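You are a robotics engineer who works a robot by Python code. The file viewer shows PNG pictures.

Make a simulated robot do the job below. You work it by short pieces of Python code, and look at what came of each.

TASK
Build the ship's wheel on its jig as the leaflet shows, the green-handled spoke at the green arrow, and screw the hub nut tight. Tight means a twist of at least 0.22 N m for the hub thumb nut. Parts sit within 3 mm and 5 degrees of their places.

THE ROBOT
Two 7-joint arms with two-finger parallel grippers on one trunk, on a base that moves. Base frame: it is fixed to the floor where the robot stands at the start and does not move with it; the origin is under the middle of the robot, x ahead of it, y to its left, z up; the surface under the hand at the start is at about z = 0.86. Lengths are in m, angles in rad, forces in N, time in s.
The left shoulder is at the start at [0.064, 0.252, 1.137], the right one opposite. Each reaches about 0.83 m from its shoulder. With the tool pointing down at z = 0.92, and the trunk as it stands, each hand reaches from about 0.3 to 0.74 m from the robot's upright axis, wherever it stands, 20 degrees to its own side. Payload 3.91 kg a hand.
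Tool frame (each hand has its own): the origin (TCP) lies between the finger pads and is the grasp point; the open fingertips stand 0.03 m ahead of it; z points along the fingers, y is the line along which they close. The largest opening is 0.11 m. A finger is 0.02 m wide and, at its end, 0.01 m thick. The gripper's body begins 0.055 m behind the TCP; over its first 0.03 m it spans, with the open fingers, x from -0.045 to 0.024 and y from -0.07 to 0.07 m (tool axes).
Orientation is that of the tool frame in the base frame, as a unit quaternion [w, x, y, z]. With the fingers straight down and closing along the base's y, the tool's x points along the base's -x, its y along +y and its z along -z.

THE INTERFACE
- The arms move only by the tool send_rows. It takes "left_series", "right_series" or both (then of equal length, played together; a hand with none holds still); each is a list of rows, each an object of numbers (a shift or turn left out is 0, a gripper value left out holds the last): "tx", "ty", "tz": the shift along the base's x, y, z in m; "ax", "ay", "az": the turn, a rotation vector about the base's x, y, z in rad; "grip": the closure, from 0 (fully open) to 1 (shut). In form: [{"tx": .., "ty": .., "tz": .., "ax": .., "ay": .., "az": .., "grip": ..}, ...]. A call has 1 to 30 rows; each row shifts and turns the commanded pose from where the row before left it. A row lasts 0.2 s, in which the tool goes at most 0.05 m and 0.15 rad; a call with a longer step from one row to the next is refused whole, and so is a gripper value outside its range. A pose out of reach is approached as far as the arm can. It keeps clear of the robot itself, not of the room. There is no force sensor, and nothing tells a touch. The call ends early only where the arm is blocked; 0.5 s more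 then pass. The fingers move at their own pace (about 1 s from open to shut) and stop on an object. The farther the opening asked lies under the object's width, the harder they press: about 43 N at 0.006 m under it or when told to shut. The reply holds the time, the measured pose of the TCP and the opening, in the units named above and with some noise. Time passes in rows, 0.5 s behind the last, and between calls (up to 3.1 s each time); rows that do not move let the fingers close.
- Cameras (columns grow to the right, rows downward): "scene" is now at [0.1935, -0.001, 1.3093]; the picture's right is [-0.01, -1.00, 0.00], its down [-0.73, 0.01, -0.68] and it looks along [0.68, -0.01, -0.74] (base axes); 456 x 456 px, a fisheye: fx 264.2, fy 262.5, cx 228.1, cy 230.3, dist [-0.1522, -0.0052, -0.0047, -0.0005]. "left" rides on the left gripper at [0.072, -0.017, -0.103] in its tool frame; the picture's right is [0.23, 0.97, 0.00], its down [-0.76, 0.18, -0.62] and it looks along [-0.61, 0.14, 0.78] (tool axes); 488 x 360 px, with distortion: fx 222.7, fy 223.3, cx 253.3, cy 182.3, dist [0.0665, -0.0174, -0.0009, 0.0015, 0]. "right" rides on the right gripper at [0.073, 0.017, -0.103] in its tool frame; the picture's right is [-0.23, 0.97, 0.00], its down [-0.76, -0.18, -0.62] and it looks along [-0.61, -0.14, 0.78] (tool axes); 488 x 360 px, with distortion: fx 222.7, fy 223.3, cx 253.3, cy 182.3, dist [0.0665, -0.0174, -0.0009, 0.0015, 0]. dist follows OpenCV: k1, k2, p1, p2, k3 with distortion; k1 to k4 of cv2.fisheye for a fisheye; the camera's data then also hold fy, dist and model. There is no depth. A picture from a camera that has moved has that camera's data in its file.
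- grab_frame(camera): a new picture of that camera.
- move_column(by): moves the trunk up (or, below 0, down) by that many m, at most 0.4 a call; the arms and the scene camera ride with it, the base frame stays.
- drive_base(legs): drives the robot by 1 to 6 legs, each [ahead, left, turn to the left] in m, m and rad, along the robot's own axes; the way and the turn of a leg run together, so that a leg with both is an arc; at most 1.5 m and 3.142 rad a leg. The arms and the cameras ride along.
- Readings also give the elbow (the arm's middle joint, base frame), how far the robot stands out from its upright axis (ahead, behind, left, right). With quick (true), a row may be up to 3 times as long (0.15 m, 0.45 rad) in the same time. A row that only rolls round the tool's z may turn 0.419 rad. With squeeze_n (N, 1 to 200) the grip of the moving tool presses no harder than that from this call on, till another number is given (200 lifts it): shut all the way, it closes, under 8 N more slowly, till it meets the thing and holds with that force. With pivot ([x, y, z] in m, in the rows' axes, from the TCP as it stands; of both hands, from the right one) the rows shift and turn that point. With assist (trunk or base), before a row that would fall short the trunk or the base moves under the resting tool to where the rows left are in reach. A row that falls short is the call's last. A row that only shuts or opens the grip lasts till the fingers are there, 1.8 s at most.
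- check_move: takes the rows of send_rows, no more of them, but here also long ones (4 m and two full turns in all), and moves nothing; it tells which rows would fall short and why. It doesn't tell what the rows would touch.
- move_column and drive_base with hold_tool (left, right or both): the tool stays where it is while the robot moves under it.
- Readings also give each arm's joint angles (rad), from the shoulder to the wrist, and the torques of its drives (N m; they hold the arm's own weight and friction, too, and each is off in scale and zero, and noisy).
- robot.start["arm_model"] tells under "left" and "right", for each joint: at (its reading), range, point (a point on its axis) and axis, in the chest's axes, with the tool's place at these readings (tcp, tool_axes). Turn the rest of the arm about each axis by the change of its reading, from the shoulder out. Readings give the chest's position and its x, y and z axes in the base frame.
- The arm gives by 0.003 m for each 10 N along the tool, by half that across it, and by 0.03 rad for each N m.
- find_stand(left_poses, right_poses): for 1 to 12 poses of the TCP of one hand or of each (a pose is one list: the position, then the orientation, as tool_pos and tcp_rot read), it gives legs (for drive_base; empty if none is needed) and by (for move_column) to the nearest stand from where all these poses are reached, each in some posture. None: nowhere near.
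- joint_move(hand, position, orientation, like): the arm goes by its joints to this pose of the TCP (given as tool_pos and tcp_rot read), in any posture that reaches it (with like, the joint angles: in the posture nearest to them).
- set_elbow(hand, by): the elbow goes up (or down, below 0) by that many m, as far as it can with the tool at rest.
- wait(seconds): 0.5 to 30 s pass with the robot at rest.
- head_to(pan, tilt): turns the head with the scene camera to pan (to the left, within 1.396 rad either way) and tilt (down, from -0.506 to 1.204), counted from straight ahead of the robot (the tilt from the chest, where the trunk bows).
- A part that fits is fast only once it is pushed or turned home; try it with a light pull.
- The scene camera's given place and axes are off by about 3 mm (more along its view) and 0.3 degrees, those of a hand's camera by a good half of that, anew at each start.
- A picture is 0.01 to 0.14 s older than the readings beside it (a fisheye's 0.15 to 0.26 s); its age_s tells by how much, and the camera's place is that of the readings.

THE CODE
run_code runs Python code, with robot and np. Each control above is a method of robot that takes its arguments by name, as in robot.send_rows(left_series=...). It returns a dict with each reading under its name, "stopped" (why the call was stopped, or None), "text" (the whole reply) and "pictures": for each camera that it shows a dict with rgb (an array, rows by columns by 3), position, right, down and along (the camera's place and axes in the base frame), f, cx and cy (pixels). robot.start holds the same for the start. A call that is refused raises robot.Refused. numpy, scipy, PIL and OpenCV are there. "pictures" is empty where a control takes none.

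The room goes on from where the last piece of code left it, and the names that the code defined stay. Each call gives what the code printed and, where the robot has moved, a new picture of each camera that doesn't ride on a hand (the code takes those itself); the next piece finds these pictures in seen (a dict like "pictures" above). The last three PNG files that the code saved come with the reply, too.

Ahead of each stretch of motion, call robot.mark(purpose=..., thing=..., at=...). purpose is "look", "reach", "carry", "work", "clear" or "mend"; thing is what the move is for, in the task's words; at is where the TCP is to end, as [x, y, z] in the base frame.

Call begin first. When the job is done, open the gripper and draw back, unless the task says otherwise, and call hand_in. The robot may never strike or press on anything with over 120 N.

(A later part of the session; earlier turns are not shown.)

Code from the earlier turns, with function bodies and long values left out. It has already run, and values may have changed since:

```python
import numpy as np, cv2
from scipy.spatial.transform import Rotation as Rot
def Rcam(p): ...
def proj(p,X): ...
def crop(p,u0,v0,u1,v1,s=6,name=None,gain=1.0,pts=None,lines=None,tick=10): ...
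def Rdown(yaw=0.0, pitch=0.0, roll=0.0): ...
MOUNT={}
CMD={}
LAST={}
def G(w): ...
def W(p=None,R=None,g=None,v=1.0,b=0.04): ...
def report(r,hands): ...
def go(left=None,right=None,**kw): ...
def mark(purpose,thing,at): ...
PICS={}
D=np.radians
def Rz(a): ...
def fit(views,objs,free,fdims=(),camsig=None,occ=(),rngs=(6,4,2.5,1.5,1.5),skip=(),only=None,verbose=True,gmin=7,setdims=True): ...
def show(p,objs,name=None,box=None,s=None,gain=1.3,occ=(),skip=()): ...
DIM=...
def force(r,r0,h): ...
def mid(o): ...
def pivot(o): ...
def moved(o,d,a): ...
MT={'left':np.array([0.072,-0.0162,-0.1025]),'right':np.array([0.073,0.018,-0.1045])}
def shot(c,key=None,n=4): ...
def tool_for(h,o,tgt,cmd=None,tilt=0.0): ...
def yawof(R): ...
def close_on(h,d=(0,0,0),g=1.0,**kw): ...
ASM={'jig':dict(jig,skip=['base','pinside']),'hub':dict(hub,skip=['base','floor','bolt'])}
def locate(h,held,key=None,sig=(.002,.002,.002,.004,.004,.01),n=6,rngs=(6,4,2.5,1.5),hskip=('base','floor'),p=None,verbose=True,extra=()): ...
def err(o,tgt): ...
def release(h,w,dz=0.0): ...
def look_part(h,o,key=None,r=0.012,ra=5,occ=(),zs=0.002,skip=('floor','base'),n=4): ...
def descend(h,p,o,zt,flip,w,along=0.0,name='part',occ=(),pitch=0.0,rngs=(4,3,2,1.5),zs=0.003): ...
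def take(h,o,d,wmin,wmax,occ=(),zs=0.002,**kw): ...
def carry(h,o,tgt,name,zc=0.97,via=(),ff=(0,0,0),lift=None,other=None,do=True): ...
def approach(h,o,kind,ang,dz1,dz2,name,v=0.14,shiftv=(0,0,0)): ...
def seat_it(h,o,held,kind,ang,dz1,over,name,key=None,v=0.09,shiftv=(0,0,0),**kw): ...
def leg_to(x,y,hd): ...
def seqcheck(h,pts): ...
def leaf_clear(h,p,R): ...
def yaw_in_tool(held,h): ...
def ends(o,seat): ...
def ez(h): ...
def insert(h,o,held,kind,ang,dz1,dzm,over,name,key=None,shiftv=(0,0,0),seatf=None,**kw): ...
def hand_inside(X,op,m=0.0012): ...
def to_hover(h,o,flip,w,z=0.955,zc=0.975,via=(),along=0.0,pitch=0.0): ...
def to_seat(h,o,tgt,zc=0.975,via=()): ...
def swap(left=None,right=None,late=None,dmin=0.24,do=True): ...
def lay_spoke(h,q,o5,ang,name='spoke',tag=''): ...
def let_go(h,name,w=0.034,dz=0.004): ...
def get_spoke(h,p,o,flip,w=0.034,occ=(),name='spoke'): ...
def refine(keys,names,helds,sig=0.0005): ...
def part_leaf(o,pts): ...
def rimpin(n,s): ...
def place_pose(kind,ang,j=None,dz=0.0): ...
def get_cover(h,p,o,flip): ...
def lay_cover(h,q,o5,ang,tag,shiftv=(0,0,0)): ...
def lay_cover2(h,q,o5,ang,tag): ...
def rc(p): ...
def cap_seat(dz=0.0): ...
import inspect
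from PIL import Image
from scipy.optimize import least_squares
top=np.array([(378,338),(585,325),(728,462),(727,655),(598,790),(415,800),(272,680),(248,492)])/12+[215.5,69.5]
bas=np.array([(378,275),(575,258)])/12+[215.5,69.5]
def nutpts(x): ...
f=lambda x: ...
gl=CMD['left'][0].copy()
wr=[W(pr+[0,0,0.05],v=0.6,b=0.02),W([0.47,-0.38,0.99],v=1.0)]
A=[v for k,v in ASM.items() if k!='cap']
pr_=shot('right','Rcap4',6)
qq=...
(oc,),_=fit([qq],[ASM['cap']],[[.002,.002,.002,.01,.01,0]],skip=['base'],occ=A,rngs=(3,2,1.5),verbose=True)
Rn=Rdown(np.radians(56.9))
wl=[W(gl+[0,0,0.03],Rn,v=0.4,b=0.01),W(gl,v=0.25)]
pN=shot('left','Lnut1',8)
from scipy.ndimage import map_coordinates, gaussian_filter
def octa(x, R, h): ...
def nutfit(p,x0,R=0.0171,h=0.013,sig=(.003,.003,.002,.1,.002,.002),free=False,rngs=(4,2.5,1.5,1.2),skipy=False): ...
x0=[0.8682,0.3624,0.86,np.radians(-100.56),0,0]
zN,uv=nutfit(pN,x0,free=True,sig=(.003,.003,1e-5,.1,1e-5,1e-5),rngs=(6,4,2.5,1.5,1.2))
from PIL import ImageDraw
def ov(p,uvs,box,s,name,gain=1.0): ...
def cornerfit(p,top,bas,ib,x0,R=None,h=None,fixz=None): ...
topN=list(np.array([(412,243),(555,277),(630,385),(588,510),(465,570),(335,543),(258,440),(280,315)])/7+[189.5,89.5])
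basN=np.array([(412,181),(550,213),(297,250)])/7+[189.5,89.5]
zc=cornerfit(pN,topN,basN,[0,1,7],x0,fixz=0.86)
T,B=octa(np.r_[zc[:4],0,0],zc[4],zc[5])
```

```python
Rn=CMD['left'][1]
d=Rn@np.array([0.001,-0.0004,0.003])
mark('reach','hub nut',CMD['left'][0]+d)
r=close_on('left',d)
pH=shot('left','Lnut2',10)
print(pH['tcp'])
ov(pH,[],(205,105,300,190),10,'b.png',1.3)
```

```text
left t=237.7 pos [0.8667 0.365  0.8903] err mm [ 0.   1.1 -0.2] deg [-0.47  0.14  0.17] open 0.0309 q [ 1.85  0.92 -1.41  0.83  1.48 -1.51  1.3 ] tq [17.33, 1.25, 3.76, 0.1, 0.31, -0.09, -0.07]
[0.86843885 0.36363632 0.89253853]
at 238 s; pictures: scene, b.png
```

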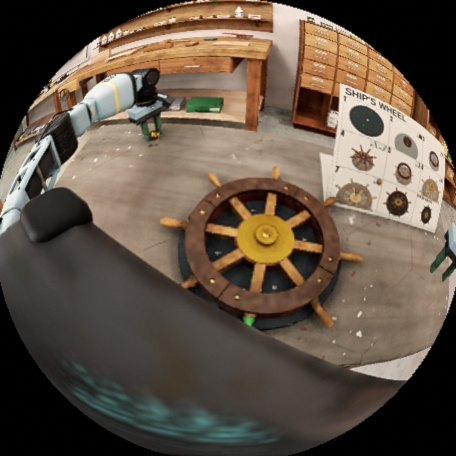

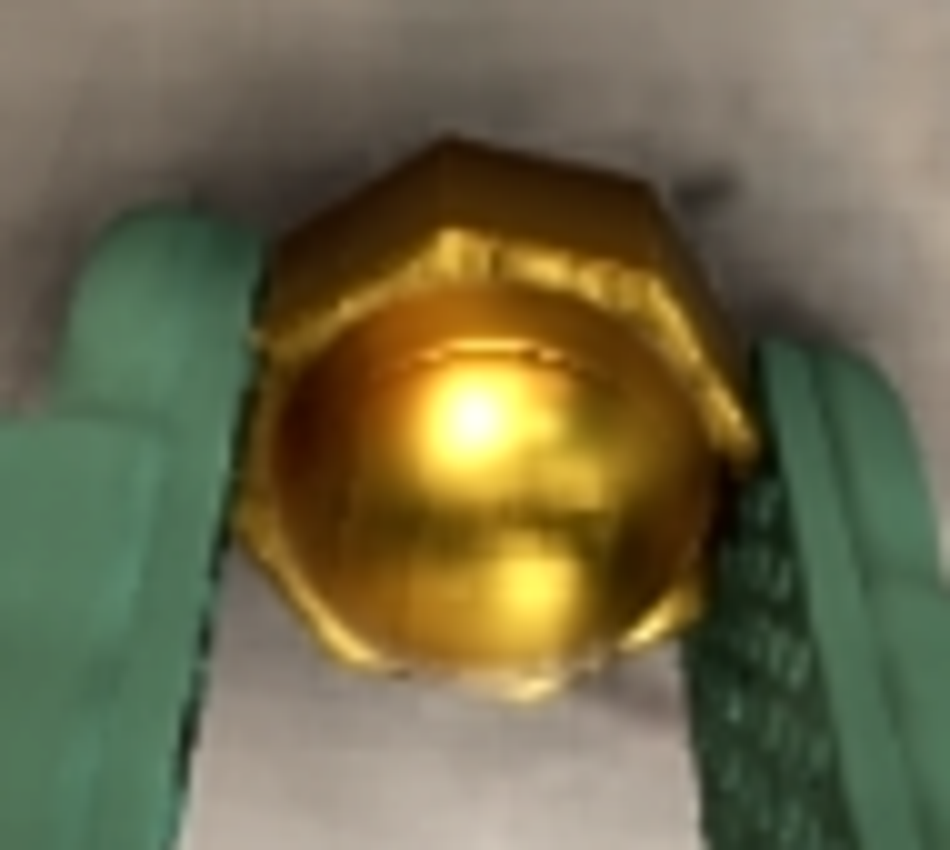

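```python
topH=list(np.array([(452,228),(655,275),(762,445),(700,618),(535,703),(340,660),(238,520),(255,335)])/10+[204.5,104.5]); basH=np.array([(450,133),(652,185),(272,238)])/10+[204.5,104.5]
zH=cornerfit(pH,topH,basH,[0,1,7],x0,fixz=0.86)
zH2=cornerfit(pH,topH,basH,[0,1,7],x0,R=0.0171)
nt=(zH[:3]-pH['tcp'])@pH['Rt']
cen=cap_seat()['t'][:2]
p0=CMD['left'][0].copy()
hov=np.r_[cen,0.932]-Rn@nt
print(hov)
wl=[W(p0+[0,0,0.07],v=0.6,b=0.03),W((p0*0.5+hov*0.5)*[1,1,0]+[0,0,0.995],v=1.0,b=0.05),W(hov+[0,0,0.02],v=1.0,b=0.012),W(hov,v=0.3)]
mark('carry','hub nut',hov)
r=swap(wl,None)
pV=shot('left','Lnut3',10)
print(pV['tcp'])
Image.fromarray(pV['rgb'].astype(np.uint8)).resize((976,720),Image.BICUBIC).save('a.png')
ov(pV,[],(205,85,300,190),9,'b.png',1.3)
```

```text
corner: bottom [0.8676 0.3631 0.86  ] R,h [0.0171 0.0135] in tool [ 0.73  0.42 32.54] flat err -0.3 rms 0.41
corner: bottom [0.8675 0.363  0.8601] R,h [0.0171 0.0135] in tool [ 0.8  0.4 32.4] flat err -0.3 rms 0.41
[0.54417005 0.01973084 0.96454434]
  rows 15 hands apart 0.41 leaflet {'left': 0.165}
left t=241.1 pos [0.5456 0.0179 0.9612] err mm [ 1.4 -1.8 -3.3] deg [-0.16  0.3   0.33] open 0.0308 q [ 1.97  0.59 -1.46  2.05  1.56 -1.66  2.84] tq [17.5, 0.46, 6.42, -0.24, -0.06, 0.04, -0.09]
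[0.54591565 0.01810089 0.96363745]
at 241 s; pictures: scene, a.png, b.png
```

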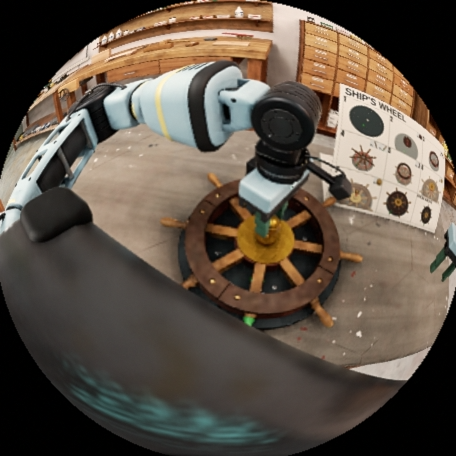

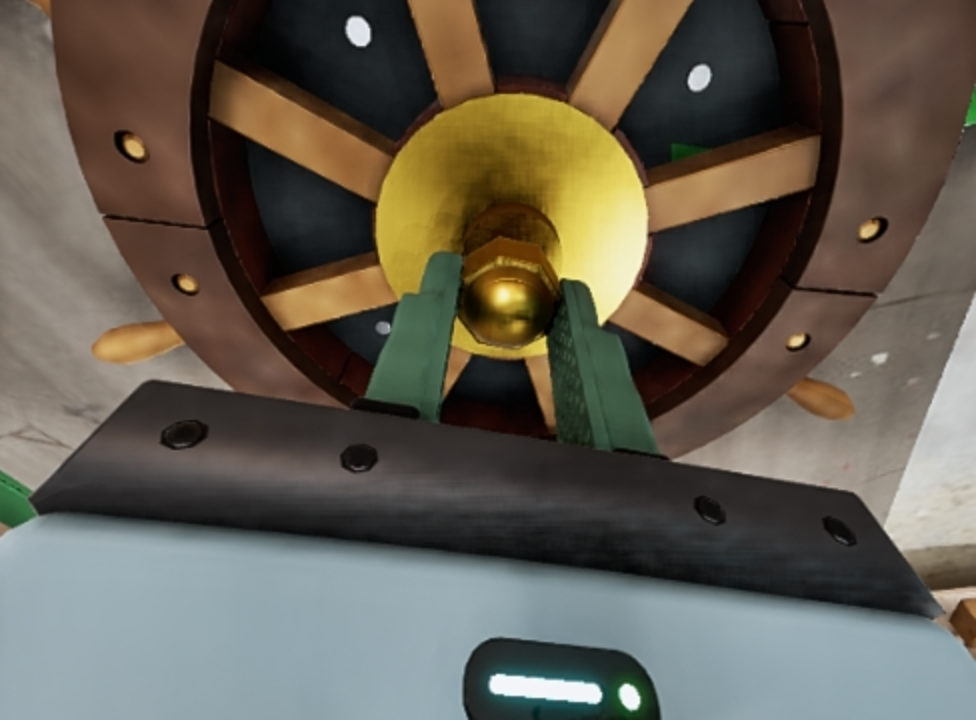

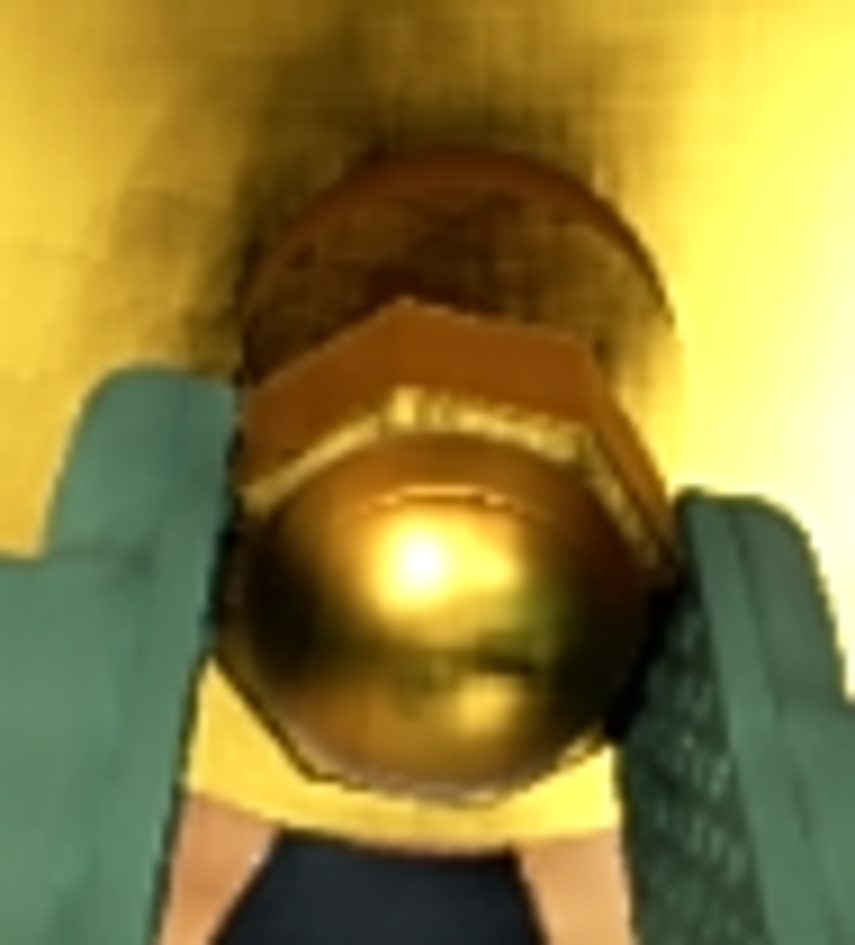

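```python
ntR=pH['Rt'].T@Rot.from_rotvec([0,0,zH[3]]).as_matrix()
def nut_from(q):
    Rt=Rcam(q).T@MOUNT['left'][1]; tcp=q['position']-Rt@MT['left']
    return tcp+Rt@nt, Rt, tcp
def look(key,verbose=False,n=10,p=None):
    p=p or shot('left',key,n); A=[v for k,v in ASM.items() if k!='cap']
    nb,Rt,_=nut_from(p); nuto=dict(kind='nut',t=nb,R=np.eye(3))
    _,(q,)=fit([p],A,[[0]*6]*len(A),camsig=[[.004,.004,.003,.003,.003,.008]],occ=[ASM['cap'],nuto],rngs=(6,4,2.5,1.5),verbose=verbose)
    nb,Rt,tcp=nut_from(q); nuto['t']=nb
    (oc,),_=fit([q],[ASM['cap']],[[.002,.002,.0001,.0001,.0001,0]],skip=['base'],occ=A+[nuto],rngs=(3,2,1.5),verbose=verbose)
    print('nut-stud mm',((nb-np.r_[cen,0.911])*1e3).round(2),' cap-stud',((oc['t'][:2]-cen)*1e3).round(2),'tool tilt',np.degrees(Rt[:2,2]).round(2),'yaw %.2f'%yawof(Rt),'tcp',tcp.round(4),'raw',p['tcp'].round(4))
    return q,nb,oc
DIM['nut']={'R':0.0175,'H':0.024}
qV,nb,oc2=look(None,True,p=pV)
show(qV,[oc2]+[ASM[k] for k in ['c1','c2','c3','c4']],'a.png')
for k in ['hub','jig']: print(k,ASM[k]['t'])
print('covers mean',np.mean([ASM[k]['t'] for k in ['c1','c2','c3','c4']],0))
```

```text
view 0 jig n 28 med|r| 0.68 
 view 0 hub n 32 med|r| 0.72 
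 view 0 rim n 49 med|r| 0.50 
 view 0 rim n 1 med|r| 0.73 
 view 0 rim n 41 med|r| 0.73 
 view 0 rim n 3 med|r| 1.21 
 view 0 spoke n 21 med|r| 0.40 
 view 0 spoke n 38 med|r| 0.09 
 view 0 spoke n 35 med|r| 0.28 
 view 0 spoke n 13 med|r| 0.65 
 view 0 spoke n 35 med|r| 0.29 
 view 0 spoke n 16 med|r| 0.48 
 view 0 spoke n 38 med|r| 0.26 
 view 0 spoke n 7 med|r| 0.07 
 view 0 cover n 69 med|r| 0.38 
 view 0 cover n 86 med|r| 0.18 
 view 0 cover n 79 med|r| 0.22 
 view 0 cover n 80 med|r| 0.69 
  cam 0 mm [-1.3  -0.63 -0.84] deg [ 0.13 -0.24 -0.22] sd [0.26 0.26 0.13]
 view 0 cap n 93 med|r| 0.21 
  cap t=[0.5437 0.0189 0.898 ] yaw=0.02 tilt=[0.   0.03] d mm [ 0.3 -0.5 -0. ] deg [-0. -0.  0.] sd [0.09 0.1  0.1 ] [0.01 0.01 0.  ]
nut-stud mm [ 1.06 -2.14 19.52]  cap-stud [ 0.28 -0.48] tool tilt [-0.16 -0.02] yaw 56.94 tcp [0.5453 0.0176 0.9631] raw [0.5459 0.0181 0.9636]
hub [0.543423   0.01935041 0.872     ]
jig [0.5433 0.0195 0.86  ]
covers mean [0.54336484 0.01927274 0.898     ]
at 241 s; pictures: a.png
```

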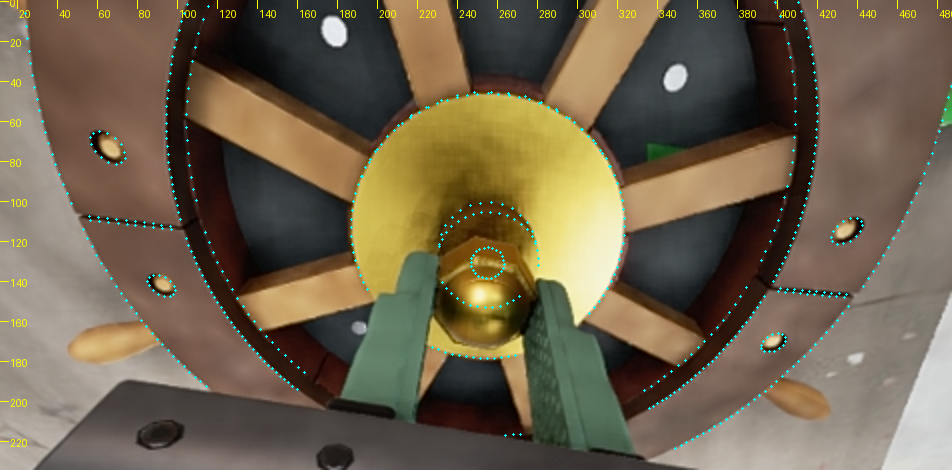

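```python
tg=CMD['left'][0]+(np.r_[cen,0.925]-nb)
mark('carry','hub nut',tg)
r=go(left=[W(tg,v=0.1)]); rfree=dict(LAST)
qV,nb,oc2=look('Lnut4')
print(CMD['left'][0])
```

```text
left t=241.9 pos [0.546  0.02   0.9574] err mm [ 2.9 -1.9 -1.6] deg [-0.16  0.3   0.33] open 0.0308 q [ 1.96  0.6  -1.47  2.05  1.55 -1.65  2.83] tq [16.71, 0.07, 6.34, -0.23, -0.03, 0.04, -0.03]
nut-stud mm [ 1.75  0.61 15.16]  cap-stud [ 0.28 -0.48] tool tilt [-0.08 -0.02] yaw 56.94 tcp [0.546  0.0203 0.9587] raw [0.5459 0.0201 0.9596]
[0.54311138 0.02186993 0.959022  ]
at 242 s; pictures: scene
```

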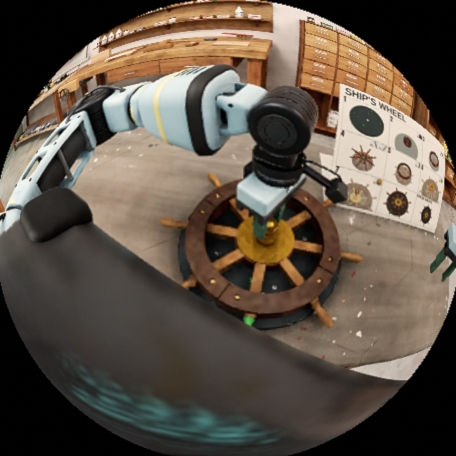

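```python
tg=CMD['left'][0]+(np.r_[cen,0.9238]-nb)
mark('carry','hub nut',tg)
r=go(left=[W(tg,v=0.1)]); print(force(r,rfree,'left'))
qV,nb,oc2=look('Lnut5')
print(CMD['left'][0])
```

```text
left t=242.6 pos [0.5428 0.0194 0.9563] err mm [ 1.4 -1.9 -0.4] deg [-0.11  0.2   0.23] open 0.0308 q [ 1.96  0.6  -1.47  2.06  1.55 -1.65  2.84] tq [16.83, -0.62, 6.75, 0.42, 0.06, -0.03, -0.03]
[-1.79 -0.03  1.34  0.06 -0.19 -0.01]
nut-stud mm [-0.72  0.27 12.57]  cap-stud [ 0.3 -0.5] tool tilt [-0.08 -0.03] yaw 56.90 tcp [0.5435 0.02   0.9561] raw [0.5432 0.0202 0.9566]
[0.5413631  0.02126446 0.9566585 ]
at 243 s; pictures: scene
```

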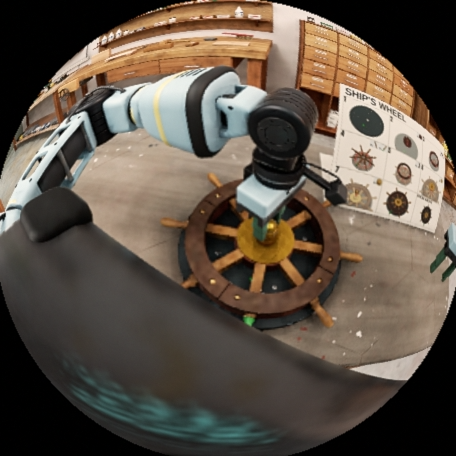

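```python
rfree=dict(LAST); c0=CMD['left'][0].copy(); h0=nb[2]
tg=c0+[0.0003,-0.0002,-0.006]
mark('work','hub nut',tg)
r=go(left=[W(tg,v=0.06)]); print(force(r,rfree,'left'))
qV,nb,oc2=look('Lnut6')
print('held up mm',(nb[2]-h0-(tg[2]-c0[2]))*1e3)
ov(qV,[],(205,85,300,190),9,'b.png',1.3)
```

```text
left t=243.3 pos [0.5431 0.0209 0.9506] err mm [ 1.4 -0.2 -0.1] deg [-0.21  0.15  0.23] open 0.0308 q [ 1.95  0.6  -1.48  2.06  1.54 -1.64  2.84] tq [14.03, -0.13, 4.38, 0.85, 0.17, 0.19, -0.01]
[-1.05  0.78 -7.64 -0.24 -0.03  0.02]
nut-stud mm [-1.2   0.19  8.62]  cap-stud [ 0.22 -0.41] tool tilt [ 0.06 -0.06] yaw 56.92 tcp [0.5429 0.02   0.9522] raw [0.5429 0.0205 0.9528]
held up mm 2.048563967907535
at 243 s; pictures: scene, b.png
```

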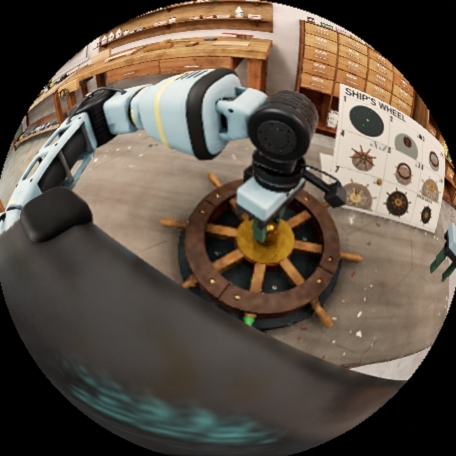

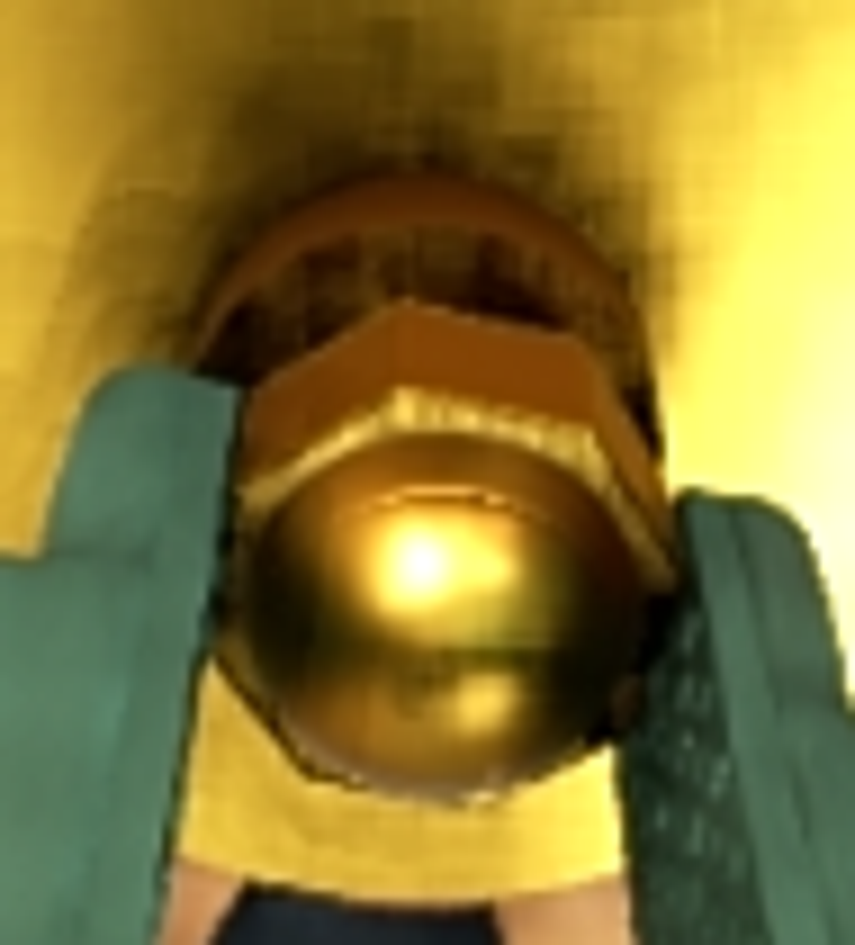

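```python
def ring(z,r,c=None):
    c=cen if c is None else c
    th=np.linspace(0,2*np.pi,28,endpoint=False); return np.c_[c[0]+r*np.cos(th),c[1]+r*np.sin(th),np.full(28,z)]
ov(qq,[np.array(proj(qq,ring(0.911,0.006))),np.array(proj(qq,ring(0.9196,0.006))),np.array(proj(qq,ring(0.911,0.019,oc['t'][:2])))],(215,110,290,185),12,'a.png',1.6)
ov(qq,[],(230,130,275,175),20,'b.png',1.8)
```

```text
at 243 s; pictures: a.png, b.png
```

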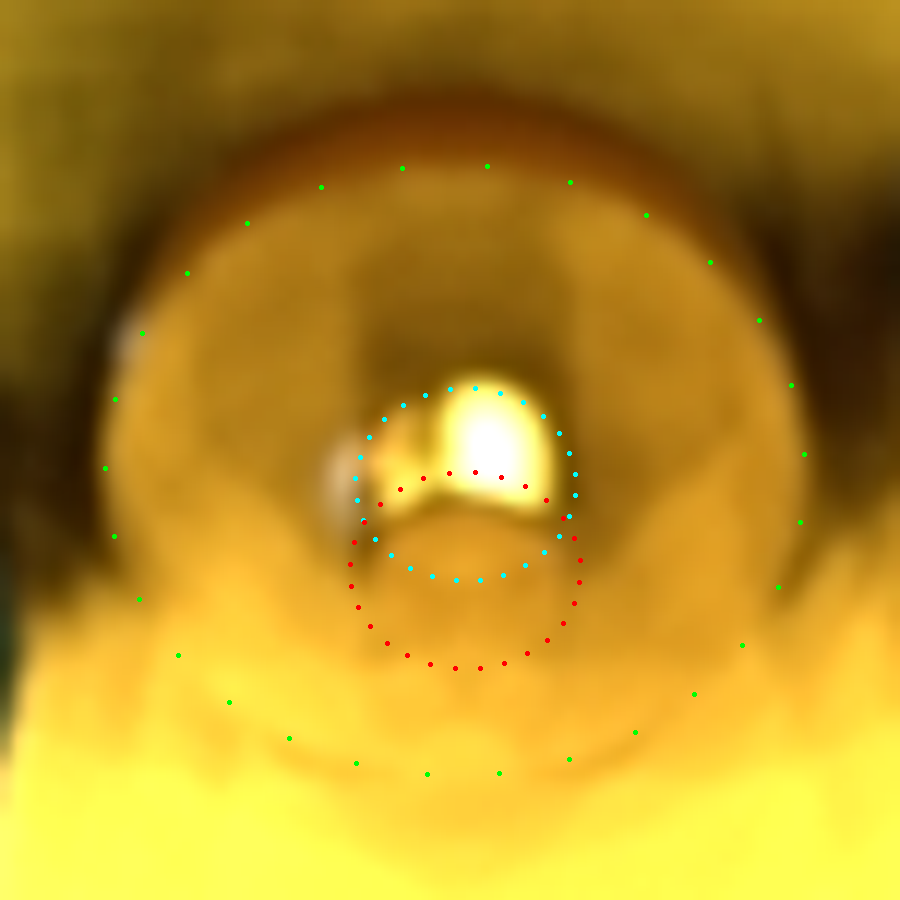

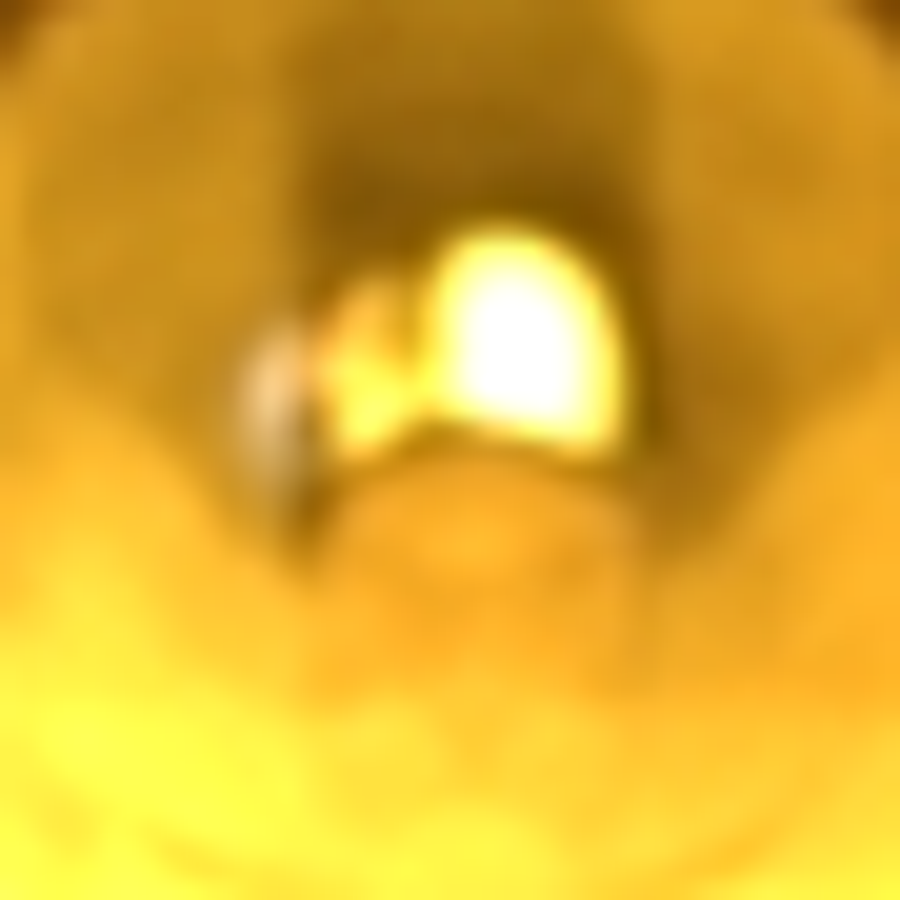

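```python
def spin(deg,shift=(0,0,0),step=0.40,nshift=2,h='left',tail=(),quiet=False,**kw):
    a=np.radians(deg); rows=[]; shift=np.array(shift,float); sg=np.sign(a); rem=abs(a)
    if np.linalg.norm(shift)>0:
        for i in range(nshift):
            s=min(0.145,rem); rem-=s; rows.append(dict(tx=shift[0]/nshift,ty=shift[1]/nshift,tz=shift[2]/nshift,az=float(sg*s)))
    n=int(np.ceil(rem/step-1e-9))
    rows+=[dict(az=float(sg*rem/n)) for i in range(n)]
    rows=[{k:float(v) for k,v in r_.items()} for r_ in rows]+list(tail)
    r=robot.send_rows(**{h+'_series':rows},**kw)
    CMD[h][0]=CMD[h][0]+shift; CMD[h][1]=Rot.from_rotvec([0,0,a]).as_matrix()@CMD[h][1]; LAST.clear(); LAST.update(r)
    report(r,[h]); print('stopped',r['stopped'])
    return r
mark('work','hub nut',CMD['left'][0])
r=spin(-112,(0.0012,-0.0002,-0.001),step=0.25); print(force(r,rfree,'left'))
qV,nb,oc2=look('Lnut7')
ov(qV,[],(205,85,300,190),9,'b.png',1.3)
print(r['text'][:600])
```

```text
left t=245.5 pos [0.5451 0.018  0.9489] err mm [ 2.2 -2.9 -0.8] deg [-0.15  0.21  0.33] open 0.0308 q [ 1.96  0.59 -1.5   2.05  1.54 -1.62  0.89] tq [16.35, 2.25, 5.58, 0.86, 0.71, -1.26, -0.11]
stopped None
[ 0.06  8.63  0.6  -0.2   0.22 -0.07]
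nut-stud mm [0.32 0.04 5.93]  cap-stud [-0.26 -0.37] tool tilt [0.07 0.25] yaw -54.50 tcp [0.5438 0.0184 0.9495] raw [0.5443 0.0175 0.9501]
clock: 245.5
left_tool_pos: [0.5451, 0.018, 0.9489]
left_tcp_rot: [-0.001, 0.46, 0.888, -0.002]
left_opening: 0.0308
left_joint angles: [1.963, 0.593, -1.501, 2.053, 1.538, -1.621, 0.887]
left_joint torques: [16.35, 2.25, 5.58, 0.86, 0.71, -1.26, -0.11]
left_elbow: [0.5974, 0.3229, 1.1261]
right_tool_pos: [0.4704, -0.385, 0.9893]
right_tcp_rot: [-0.001, 0.177, 0.984, -0.005]
right_opening: 0.0542
right_joint angles: [2.011, 0.934, -1.424, 1.805, -1.559, 1.705, -2.302]
right_joint torques: [16.42, 1.1, 8.9, -0.72, 0.03, 0.2, -0.02]
right_elbow: [0.1878, -0.4977, 1.1416]
left joints allow a turn
at 245 s; pictures: scene, b.png
```

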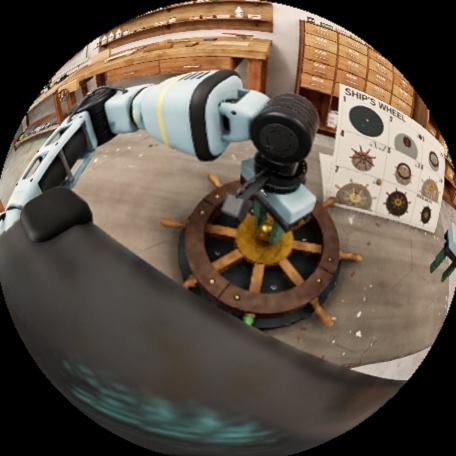

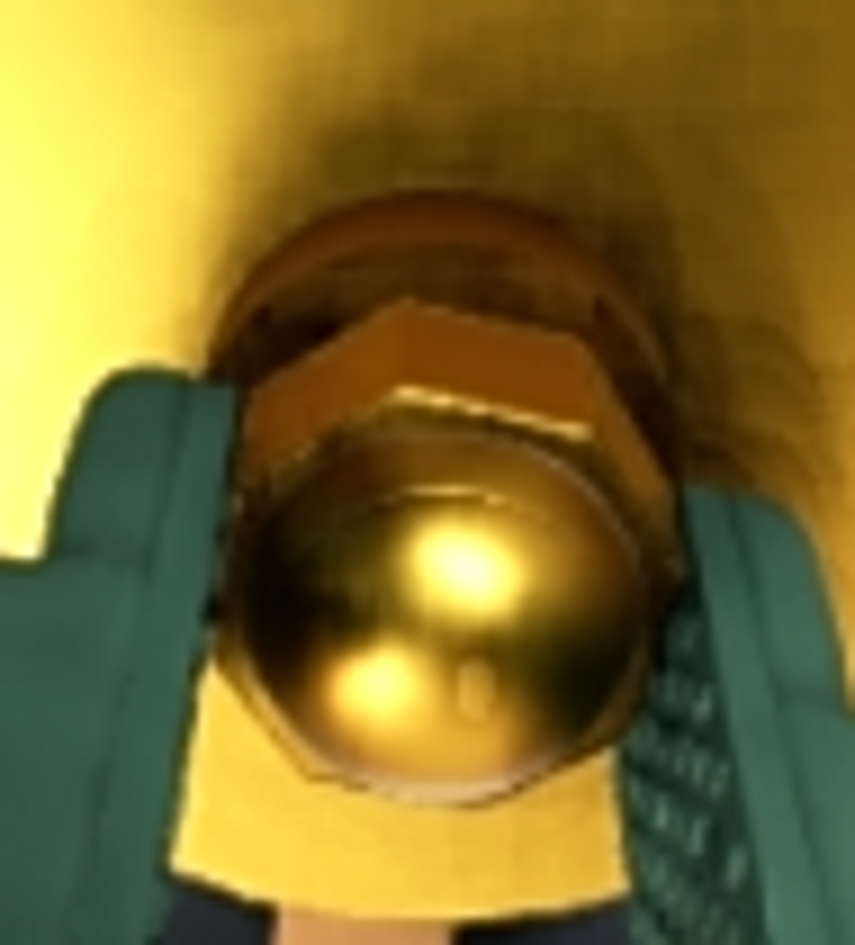

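```python
print(r['text'][590:1100])
mark('work','hub nut',CMD['left'][0])
r=spin(-110,(-0.0007,-0.0007,-0.0025),step=0.3); print(force(r,rfree,'left'))
qV,nb,oc2=look('Lnut8')
ov(qV,[],(205,85,300,190),9,'b.png',1.3)
print(CMD['left'][0])
```

```text
low a turn about the tool's z of: [3.84, -2.094]
trunk travel left (down, up): [-0.403, 0.111]
robot x, y, heading: [0.1127, 0.0745, -0.39]
stands out: [0.556, 0.289, 0.476, 0.574]
chest position: [0.156, 0.0564, 1.1498]
chest axes: [[0.8288, -0.3387, -0.4454], [0.3787, 0.9255, 0.0007], [0.412, -0.1692, 0.8953]]
head pan, tilt: [0.552, 0.979]
left t=247.5 pos [0.5401 0.0195 0.9463] err mm [-2.1 -0.7 -0.9] deg [ 0.13 -0.1  -0.08] open 0.0308 q [ 1.98  0.59 -1.52  2.06  1.54 -1.61 -1.03] tq [16.76, 2.94, 5.33, -2.41, -1.3, -0.95, -0.19]
stopped None
[ 9.87  3.03 -4.25 -0.05  0.22 -0.14]
nut-stud mm [-0.86  0.13  4.94]  cap-stud [-0.17 -0.19] tool tilt [ 0.08 -0.02] yaw -165.09 tcp [0.5417 0.0197 0.9485] raw [0.5414 0.0195 0.9498]
[0.5421631  0.02016446 0.9471585 ]
at 247 s; pictures: scene, b.png
```

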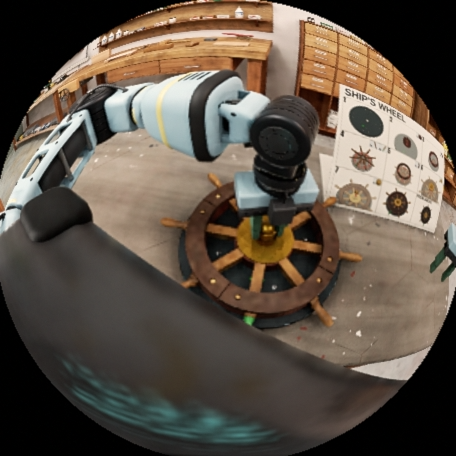

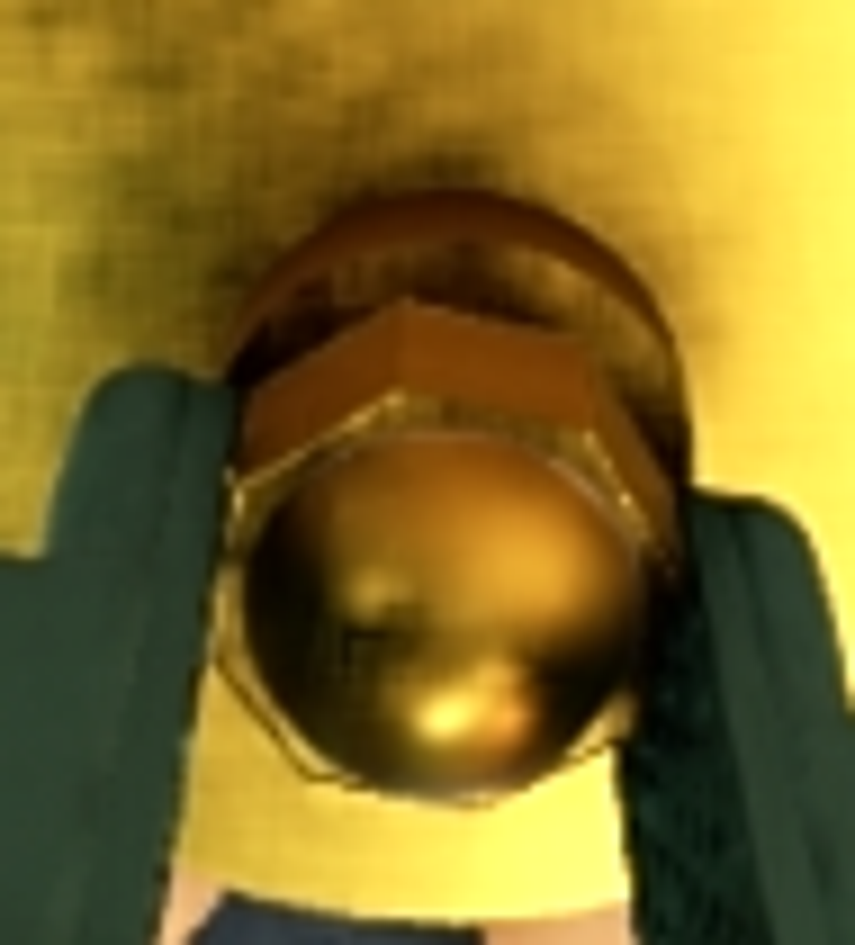

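```python
mark('work','hub nut',CMD['left'][0])
r=spin(-107,(0.0,0.0,-0.0008),step=0.36,nshift=1); print(force(r,rfree,'left'))
qV,nb,oc2=look('Lnut9')
ov(qV,[],(205,85,300,190),9,'b.png',1.3)
print(CMD['left'][0])
```

```text
left t=249.2 pos [0.5428 0.0221 0.9478] err mm [0.6 1.9 1.4] deg [-0.08 -0.08  0.16] open 0.0308 q [ 1.98  0.6  -1.52  2.06  1.54 -1.6  -2.9 ] tq [15.34, -0.66, 6.22, -0.5, -0.41, 0.82, -0.16]
stopped None
[ 2.61 -3.74 -5.11 -0.19  0.21 -0.11]
nut-stud mm [-0.13  1.01  4.43]  cap-stud [ 0.25 -0.5 ] tool tilt [0.03 0.07] yaw 87.72 tcp [0.5437 0.021  0.948 ] raw [0.5446 0.0218 0.9485]
[0.5421631  0.02016446 0.9463585 ]
at 249 s; pictures: scene, b.png
```

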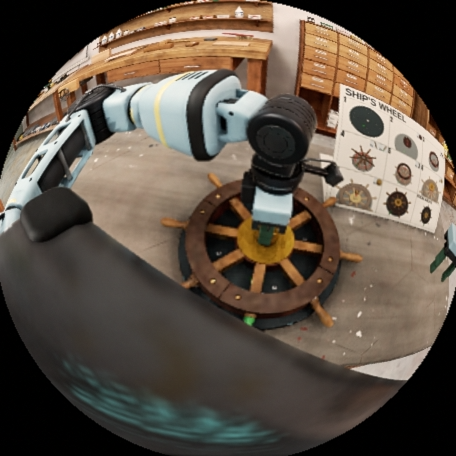

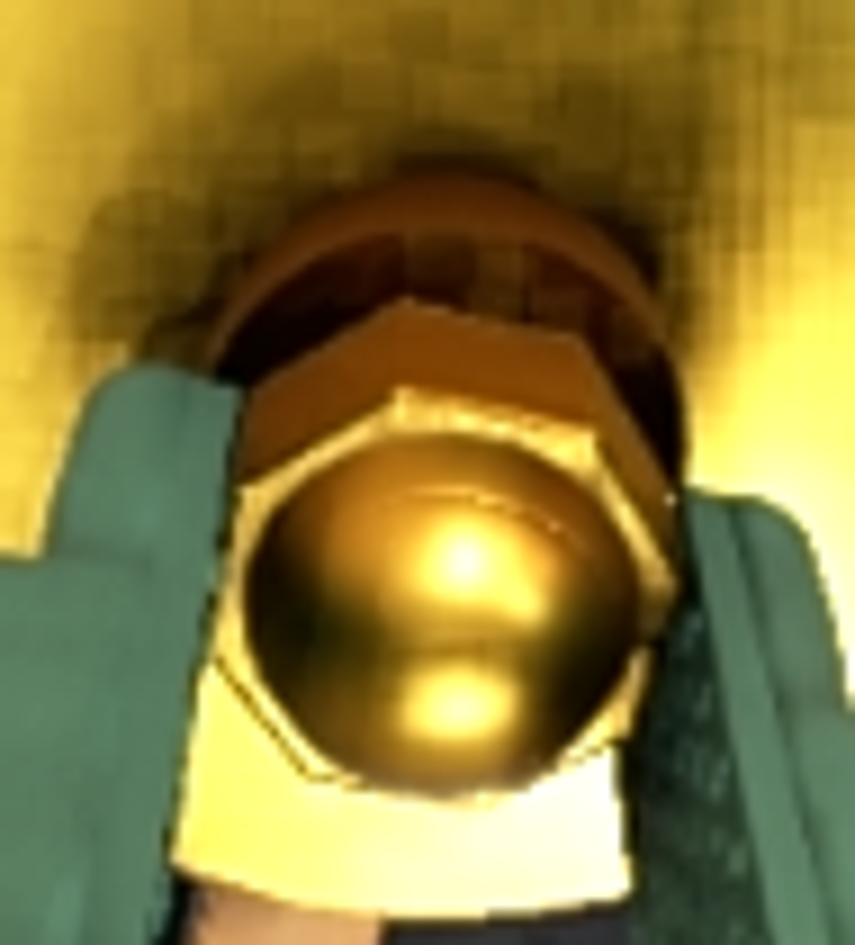

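```python
def back(dz,deg=315,w=0.046,dxy=(0,0),close=False):
    a=np.radians(deg); n=int(np.ceil(a/0.415))
    rows=[dict(tx=float(dxy[0]),ty=float(dxy[1]),tz=float(dz),grip=float(G(w))),dict(grip=float(G(w)))]+[dict(az=float(a/n)) for i in range(n)]
    if close: rows+=[dict(tz=0.0),dict(grip=1.0)]
    r=robot.send_rows(left_series=rows)
    CMD['left'][0]=CMD['left'][0]+[dxy[0],dxy[1],dz]; CMD['left'][1]=Rot.from_rotvec([0,0,a]).as_matrix()@CMD['left'][1]; CMD['left'][2]=1.0 if close else G(w)
    LAST.clear(); LAST.update(r); report(r,['left']); print('stopped',r['stopped']); return r
mark('work','hub nut',CMD['left'][0]+[0,0,0.0018])
r=back(0.0018,dxy=(-0.0004,0.0004))
qV,nb,oc2=look('Lnut10')
ov(qV,[],(195,85,310,190),8,'b.png',1.3)
print(CMD['left'][0])
```

```text
left t=252.8 pos [0.5429 0.0209 0.9467] err mm [ 1.1  0.3 -1.5] deg [0.06 0.15 0.28] open 0.0456 q [ 1.96  0.6  -1.49  2.06  1.53 -1.63  2.6 ] tq [15.81, 0.34, 6.07, -0.57, 0.04, -0.13, -0.02]
stopped None
nut-stud mm [-0.91  0.72  4.12]  cap-stud [ 0.05 -0.36] tool tilt [-0.    0.19] yaw 43.11 tcp [0.5433 0.0202 0.9477] raw [0.5444 0.02   0.9492]
[0.5417631  0.02056446 0.9481585 ]
at 253 s; pictures: scene, b.png
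```

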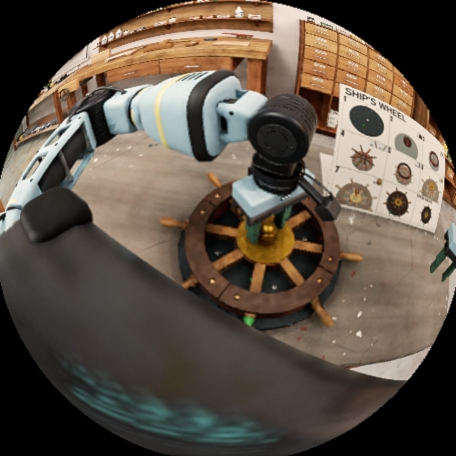

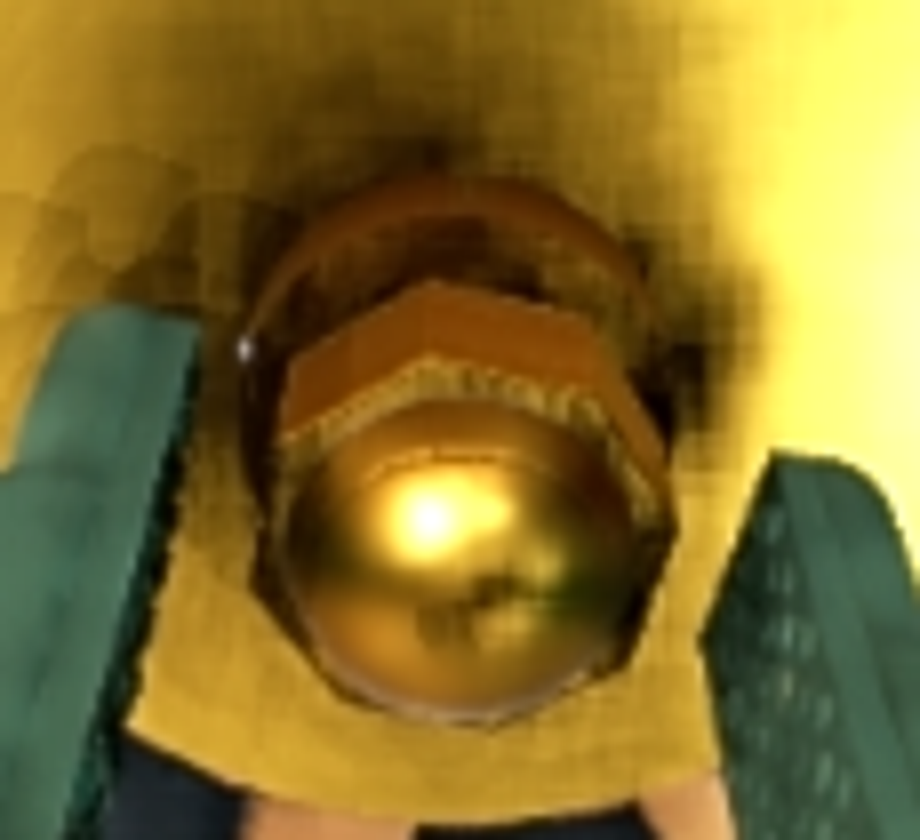

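```python
def retool(q):
    q=dict(q); Rt=Rcam(q).T@MOUNT['left'][1]; q['tcp']=q['position']-Rt@MT['left']; q['Rt']=Rt; return q
q10=retool(qV)
tp=list(np.array([(428,355),(592,392),(680,515),(628,668),(480,730),(333,695),(250,585),(278,437)])/8+[194.5,84.5]); bs=np.array([(432,277),(590,320),(290,358)])/8+[194.5,84.5]
xx=[cen[0],cen[1],0.9154,np.radians(43-22.5)]
z10=cornerfit(q10,tp,bs,[0,1,7],xx,R=0.0171)
z10b=cornerfit(q10,tp,bs,[0,1,7],xx,fixz=0.9154)
print((z10[:3]-np.r_[cen,0.911])*1e3,(z10b[:3]-np.r_[cen,0.911])*1e3)
T,B=octa(np.r_[cen,0.9154,z10[3],0,0],0.0171,0.0134)
ov(q10,[np.array(proj(q10,np.vstack([T,B]))),np.array(proj(q10,ring(0.911,0.019,oc2['t'][:2]))),np.array(proj(q10,ring(0.9015,0.019,oc2['t'][:2])))],(215,95,290,185),10,'b.png',1.4)
```

```text
corner: bottom [0.5436 0.0197 0.9163] R,h [0.0171 0.013 ] in tool [ 0.24 -0.6  31.34] flat err -1.3 rms 0.53
corner: bottom [0.5439 0.0201 0.9154] R,h [0.0172 0.0131] in tool [-0.25 -0.5  32.26] flat err -1.3 rms 0.53
[0.14211348 0.30440911 5.31630911] [0.428164   0.72178878 4.4       ]
at 253 s; pictures: b.png
```

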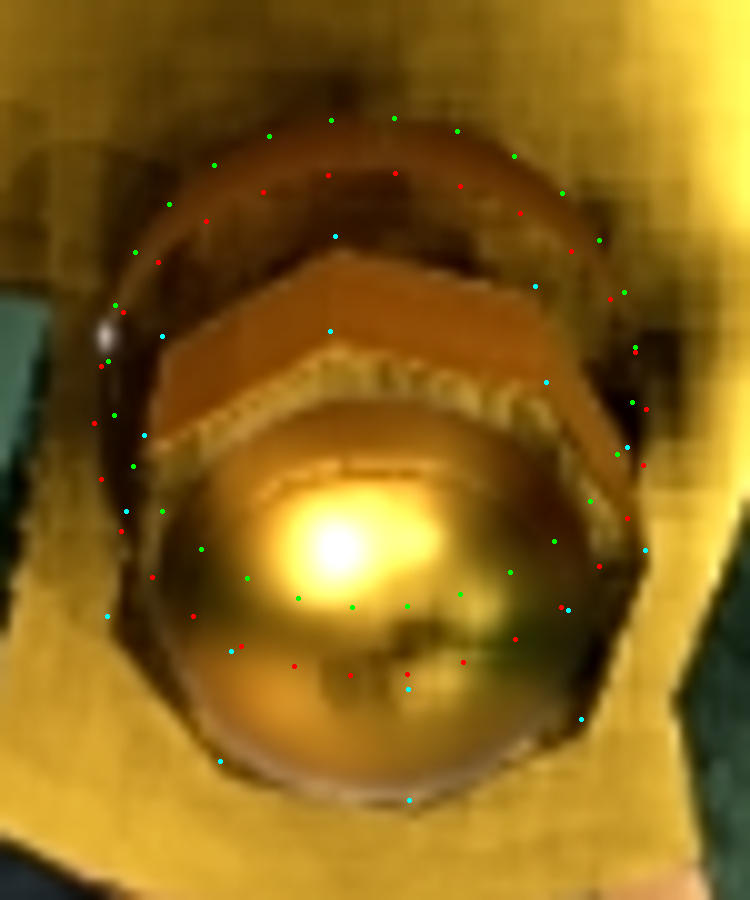

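```python
nt=np.array([0.0005,-0.0002,0.0308])
mark('work','hub nut',CMD['left'][0]-[0,0,0.0015])
r=close_on('left')
r=spin(-315,(0,0,-0.0015),step=0.415,nshift=1); print(force(r,rfree,'left'))
qV,nb,oc2=look('Lnut11')
ov(qV,[],(205,85,300,190),9,'b.png',1.3)
print(CMD['left'][0])
```

```text
left t=253.3 pos [0.543  0.0211 0.9469] err mm [ 1.2  0.5 -1.3] deg [0.02 0.26 0.43] open 0.0308 q [ 1.96  0.6  -1.49  2.06  1.53 -1.63  2.6 ] tq [17.01, 0.37, 6.63, 0.44, 0.03, -0.04, 0.02]
left t=256.5 pos [0.5417 0.0214 0.946 ] err mm [-0.1  0.8 -0.7] deg [0.   0.16 0.16] open 0.0307 q [ 1.99  0.6  -1.54  2.06  1.55 -1.59 -2.9 ] tq [16.75, -1.0, 6.86, -1.55, -0.61, 0.48, -0.11]
stopped None
[ 4.73 -4.79 -2.52  0.17  0.29 -0.07]
nut-stud mm [0.44 0.28 4.75]  cap-stud [ 0.24 -0.4 ] tool tilt [-0.04  0.04] yaw 87.72 tcp [0.5437 0.0201 0.9465] raw [0.5451 0.0208 0.9471]
[0.5417631  0.02056446 0.9466585 ]
at 257 s; pictures: scene, b.png
```

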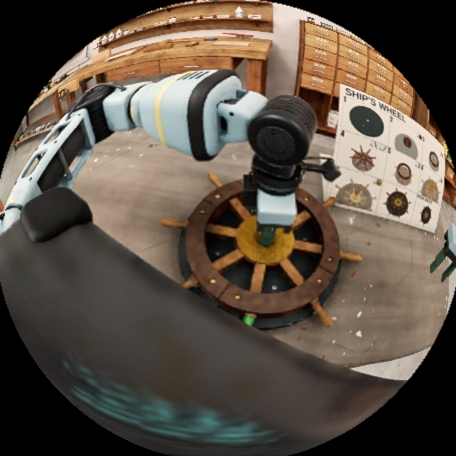

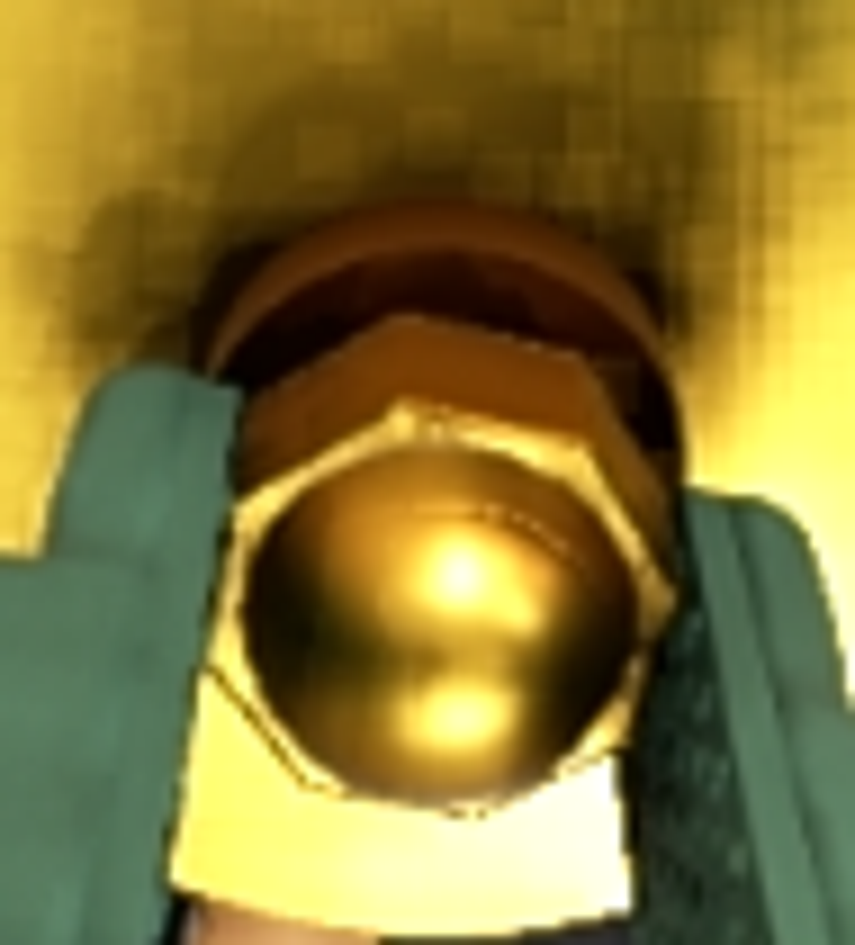

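```python
def back(dz=0.0,deg=315,w=0.046,close=True):
    a=np.radians(deg); n=int(np.ceil(a/0.415))
    rows=[dict(grip=float(G(w)))]+[dict(az=float(a/n)) for i in range(n)]
    if close: rows+=[dict(tz=float(dz)),dict(grip=1.0)]
    r=robot.send_rows(left_series=rows)
    CMD['left'][0]=CMD['left'][0]+[0,0,dz*close]; CMD['left'][1]=Rot.from_rotvec([0,0,a]).as_matrix()@CMD['left'][1]; CMD['left'][2]=1.0 if close else G(w)
    LAST.clear(); LAST.update(r); report(r,['left']); print('stopped',r['stopped']); return r
mark('work','hub nut',CMD['left'][0])
r=back(0.0)
assert r['left_opening']<0.0316
qV,nb,oc2=look('Lnut12')
ov(qV,[],(205,85,300,190),9,'a.png',1.3)
r=spin(-315,step=0.415); print(force(r,rfree,'left'))
qV,nb,oc2=look('Lnut13')
ov(qV,[],(205,85,300,190),9,'b.png',1.3)
print(CMD['left'][0])
```

```text
left t=260.8 pos [0.5423 0.0197 0.9466] err mm [ 0.5 -0.9 -0.1] deg [-0.34  0.24  0.64] open 0.0308 q [ 1.95  0.6  -1.49  2.06  1.53 -1.62  2.6 ] tq [15.97, 0.1, 6.49, -0.18, 0.07, -0.11, -0.11]
stopped None
nut-stud mm [-0.21 -0.24  4.58]  cap-stud [ 0.15 -0.3 ] tool tilt [-0.13  0.  ] yaw 43.18 tcp [0.5435 0.0196 0.9464] raw [0.5443 0.0187 0.9472]
left t=264.1 pos [0.5429 0.0204 0.9436] err mm [ 1.1 -0.2 -3.1] deg [-0.32  0.17  0.32] open 0.0308 q [ 1.98  0.6  -1.54  2.06  1.54 -1.58 -2.9 ] tq [19.73, 0.01, 8.59, -0.6, -0.28, 0.06, 0.0]
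stopped None
[ 2.93 -0.72  5.69  0.    0.16  0.03]
nut-stud mm [ 0.53 -0.44  3.48]  cap-stud [ 0.27 -0.45] tool tilt [-0.22 -0.27] yaw 88.38 tcp [0.5439 0.0196 0.9453] raw [0.5445 0.0204 0.9457]
[0.5417631  0.02056446 0.9466585 ]
at 264 s; pictures: scene, a.png, b.png
```

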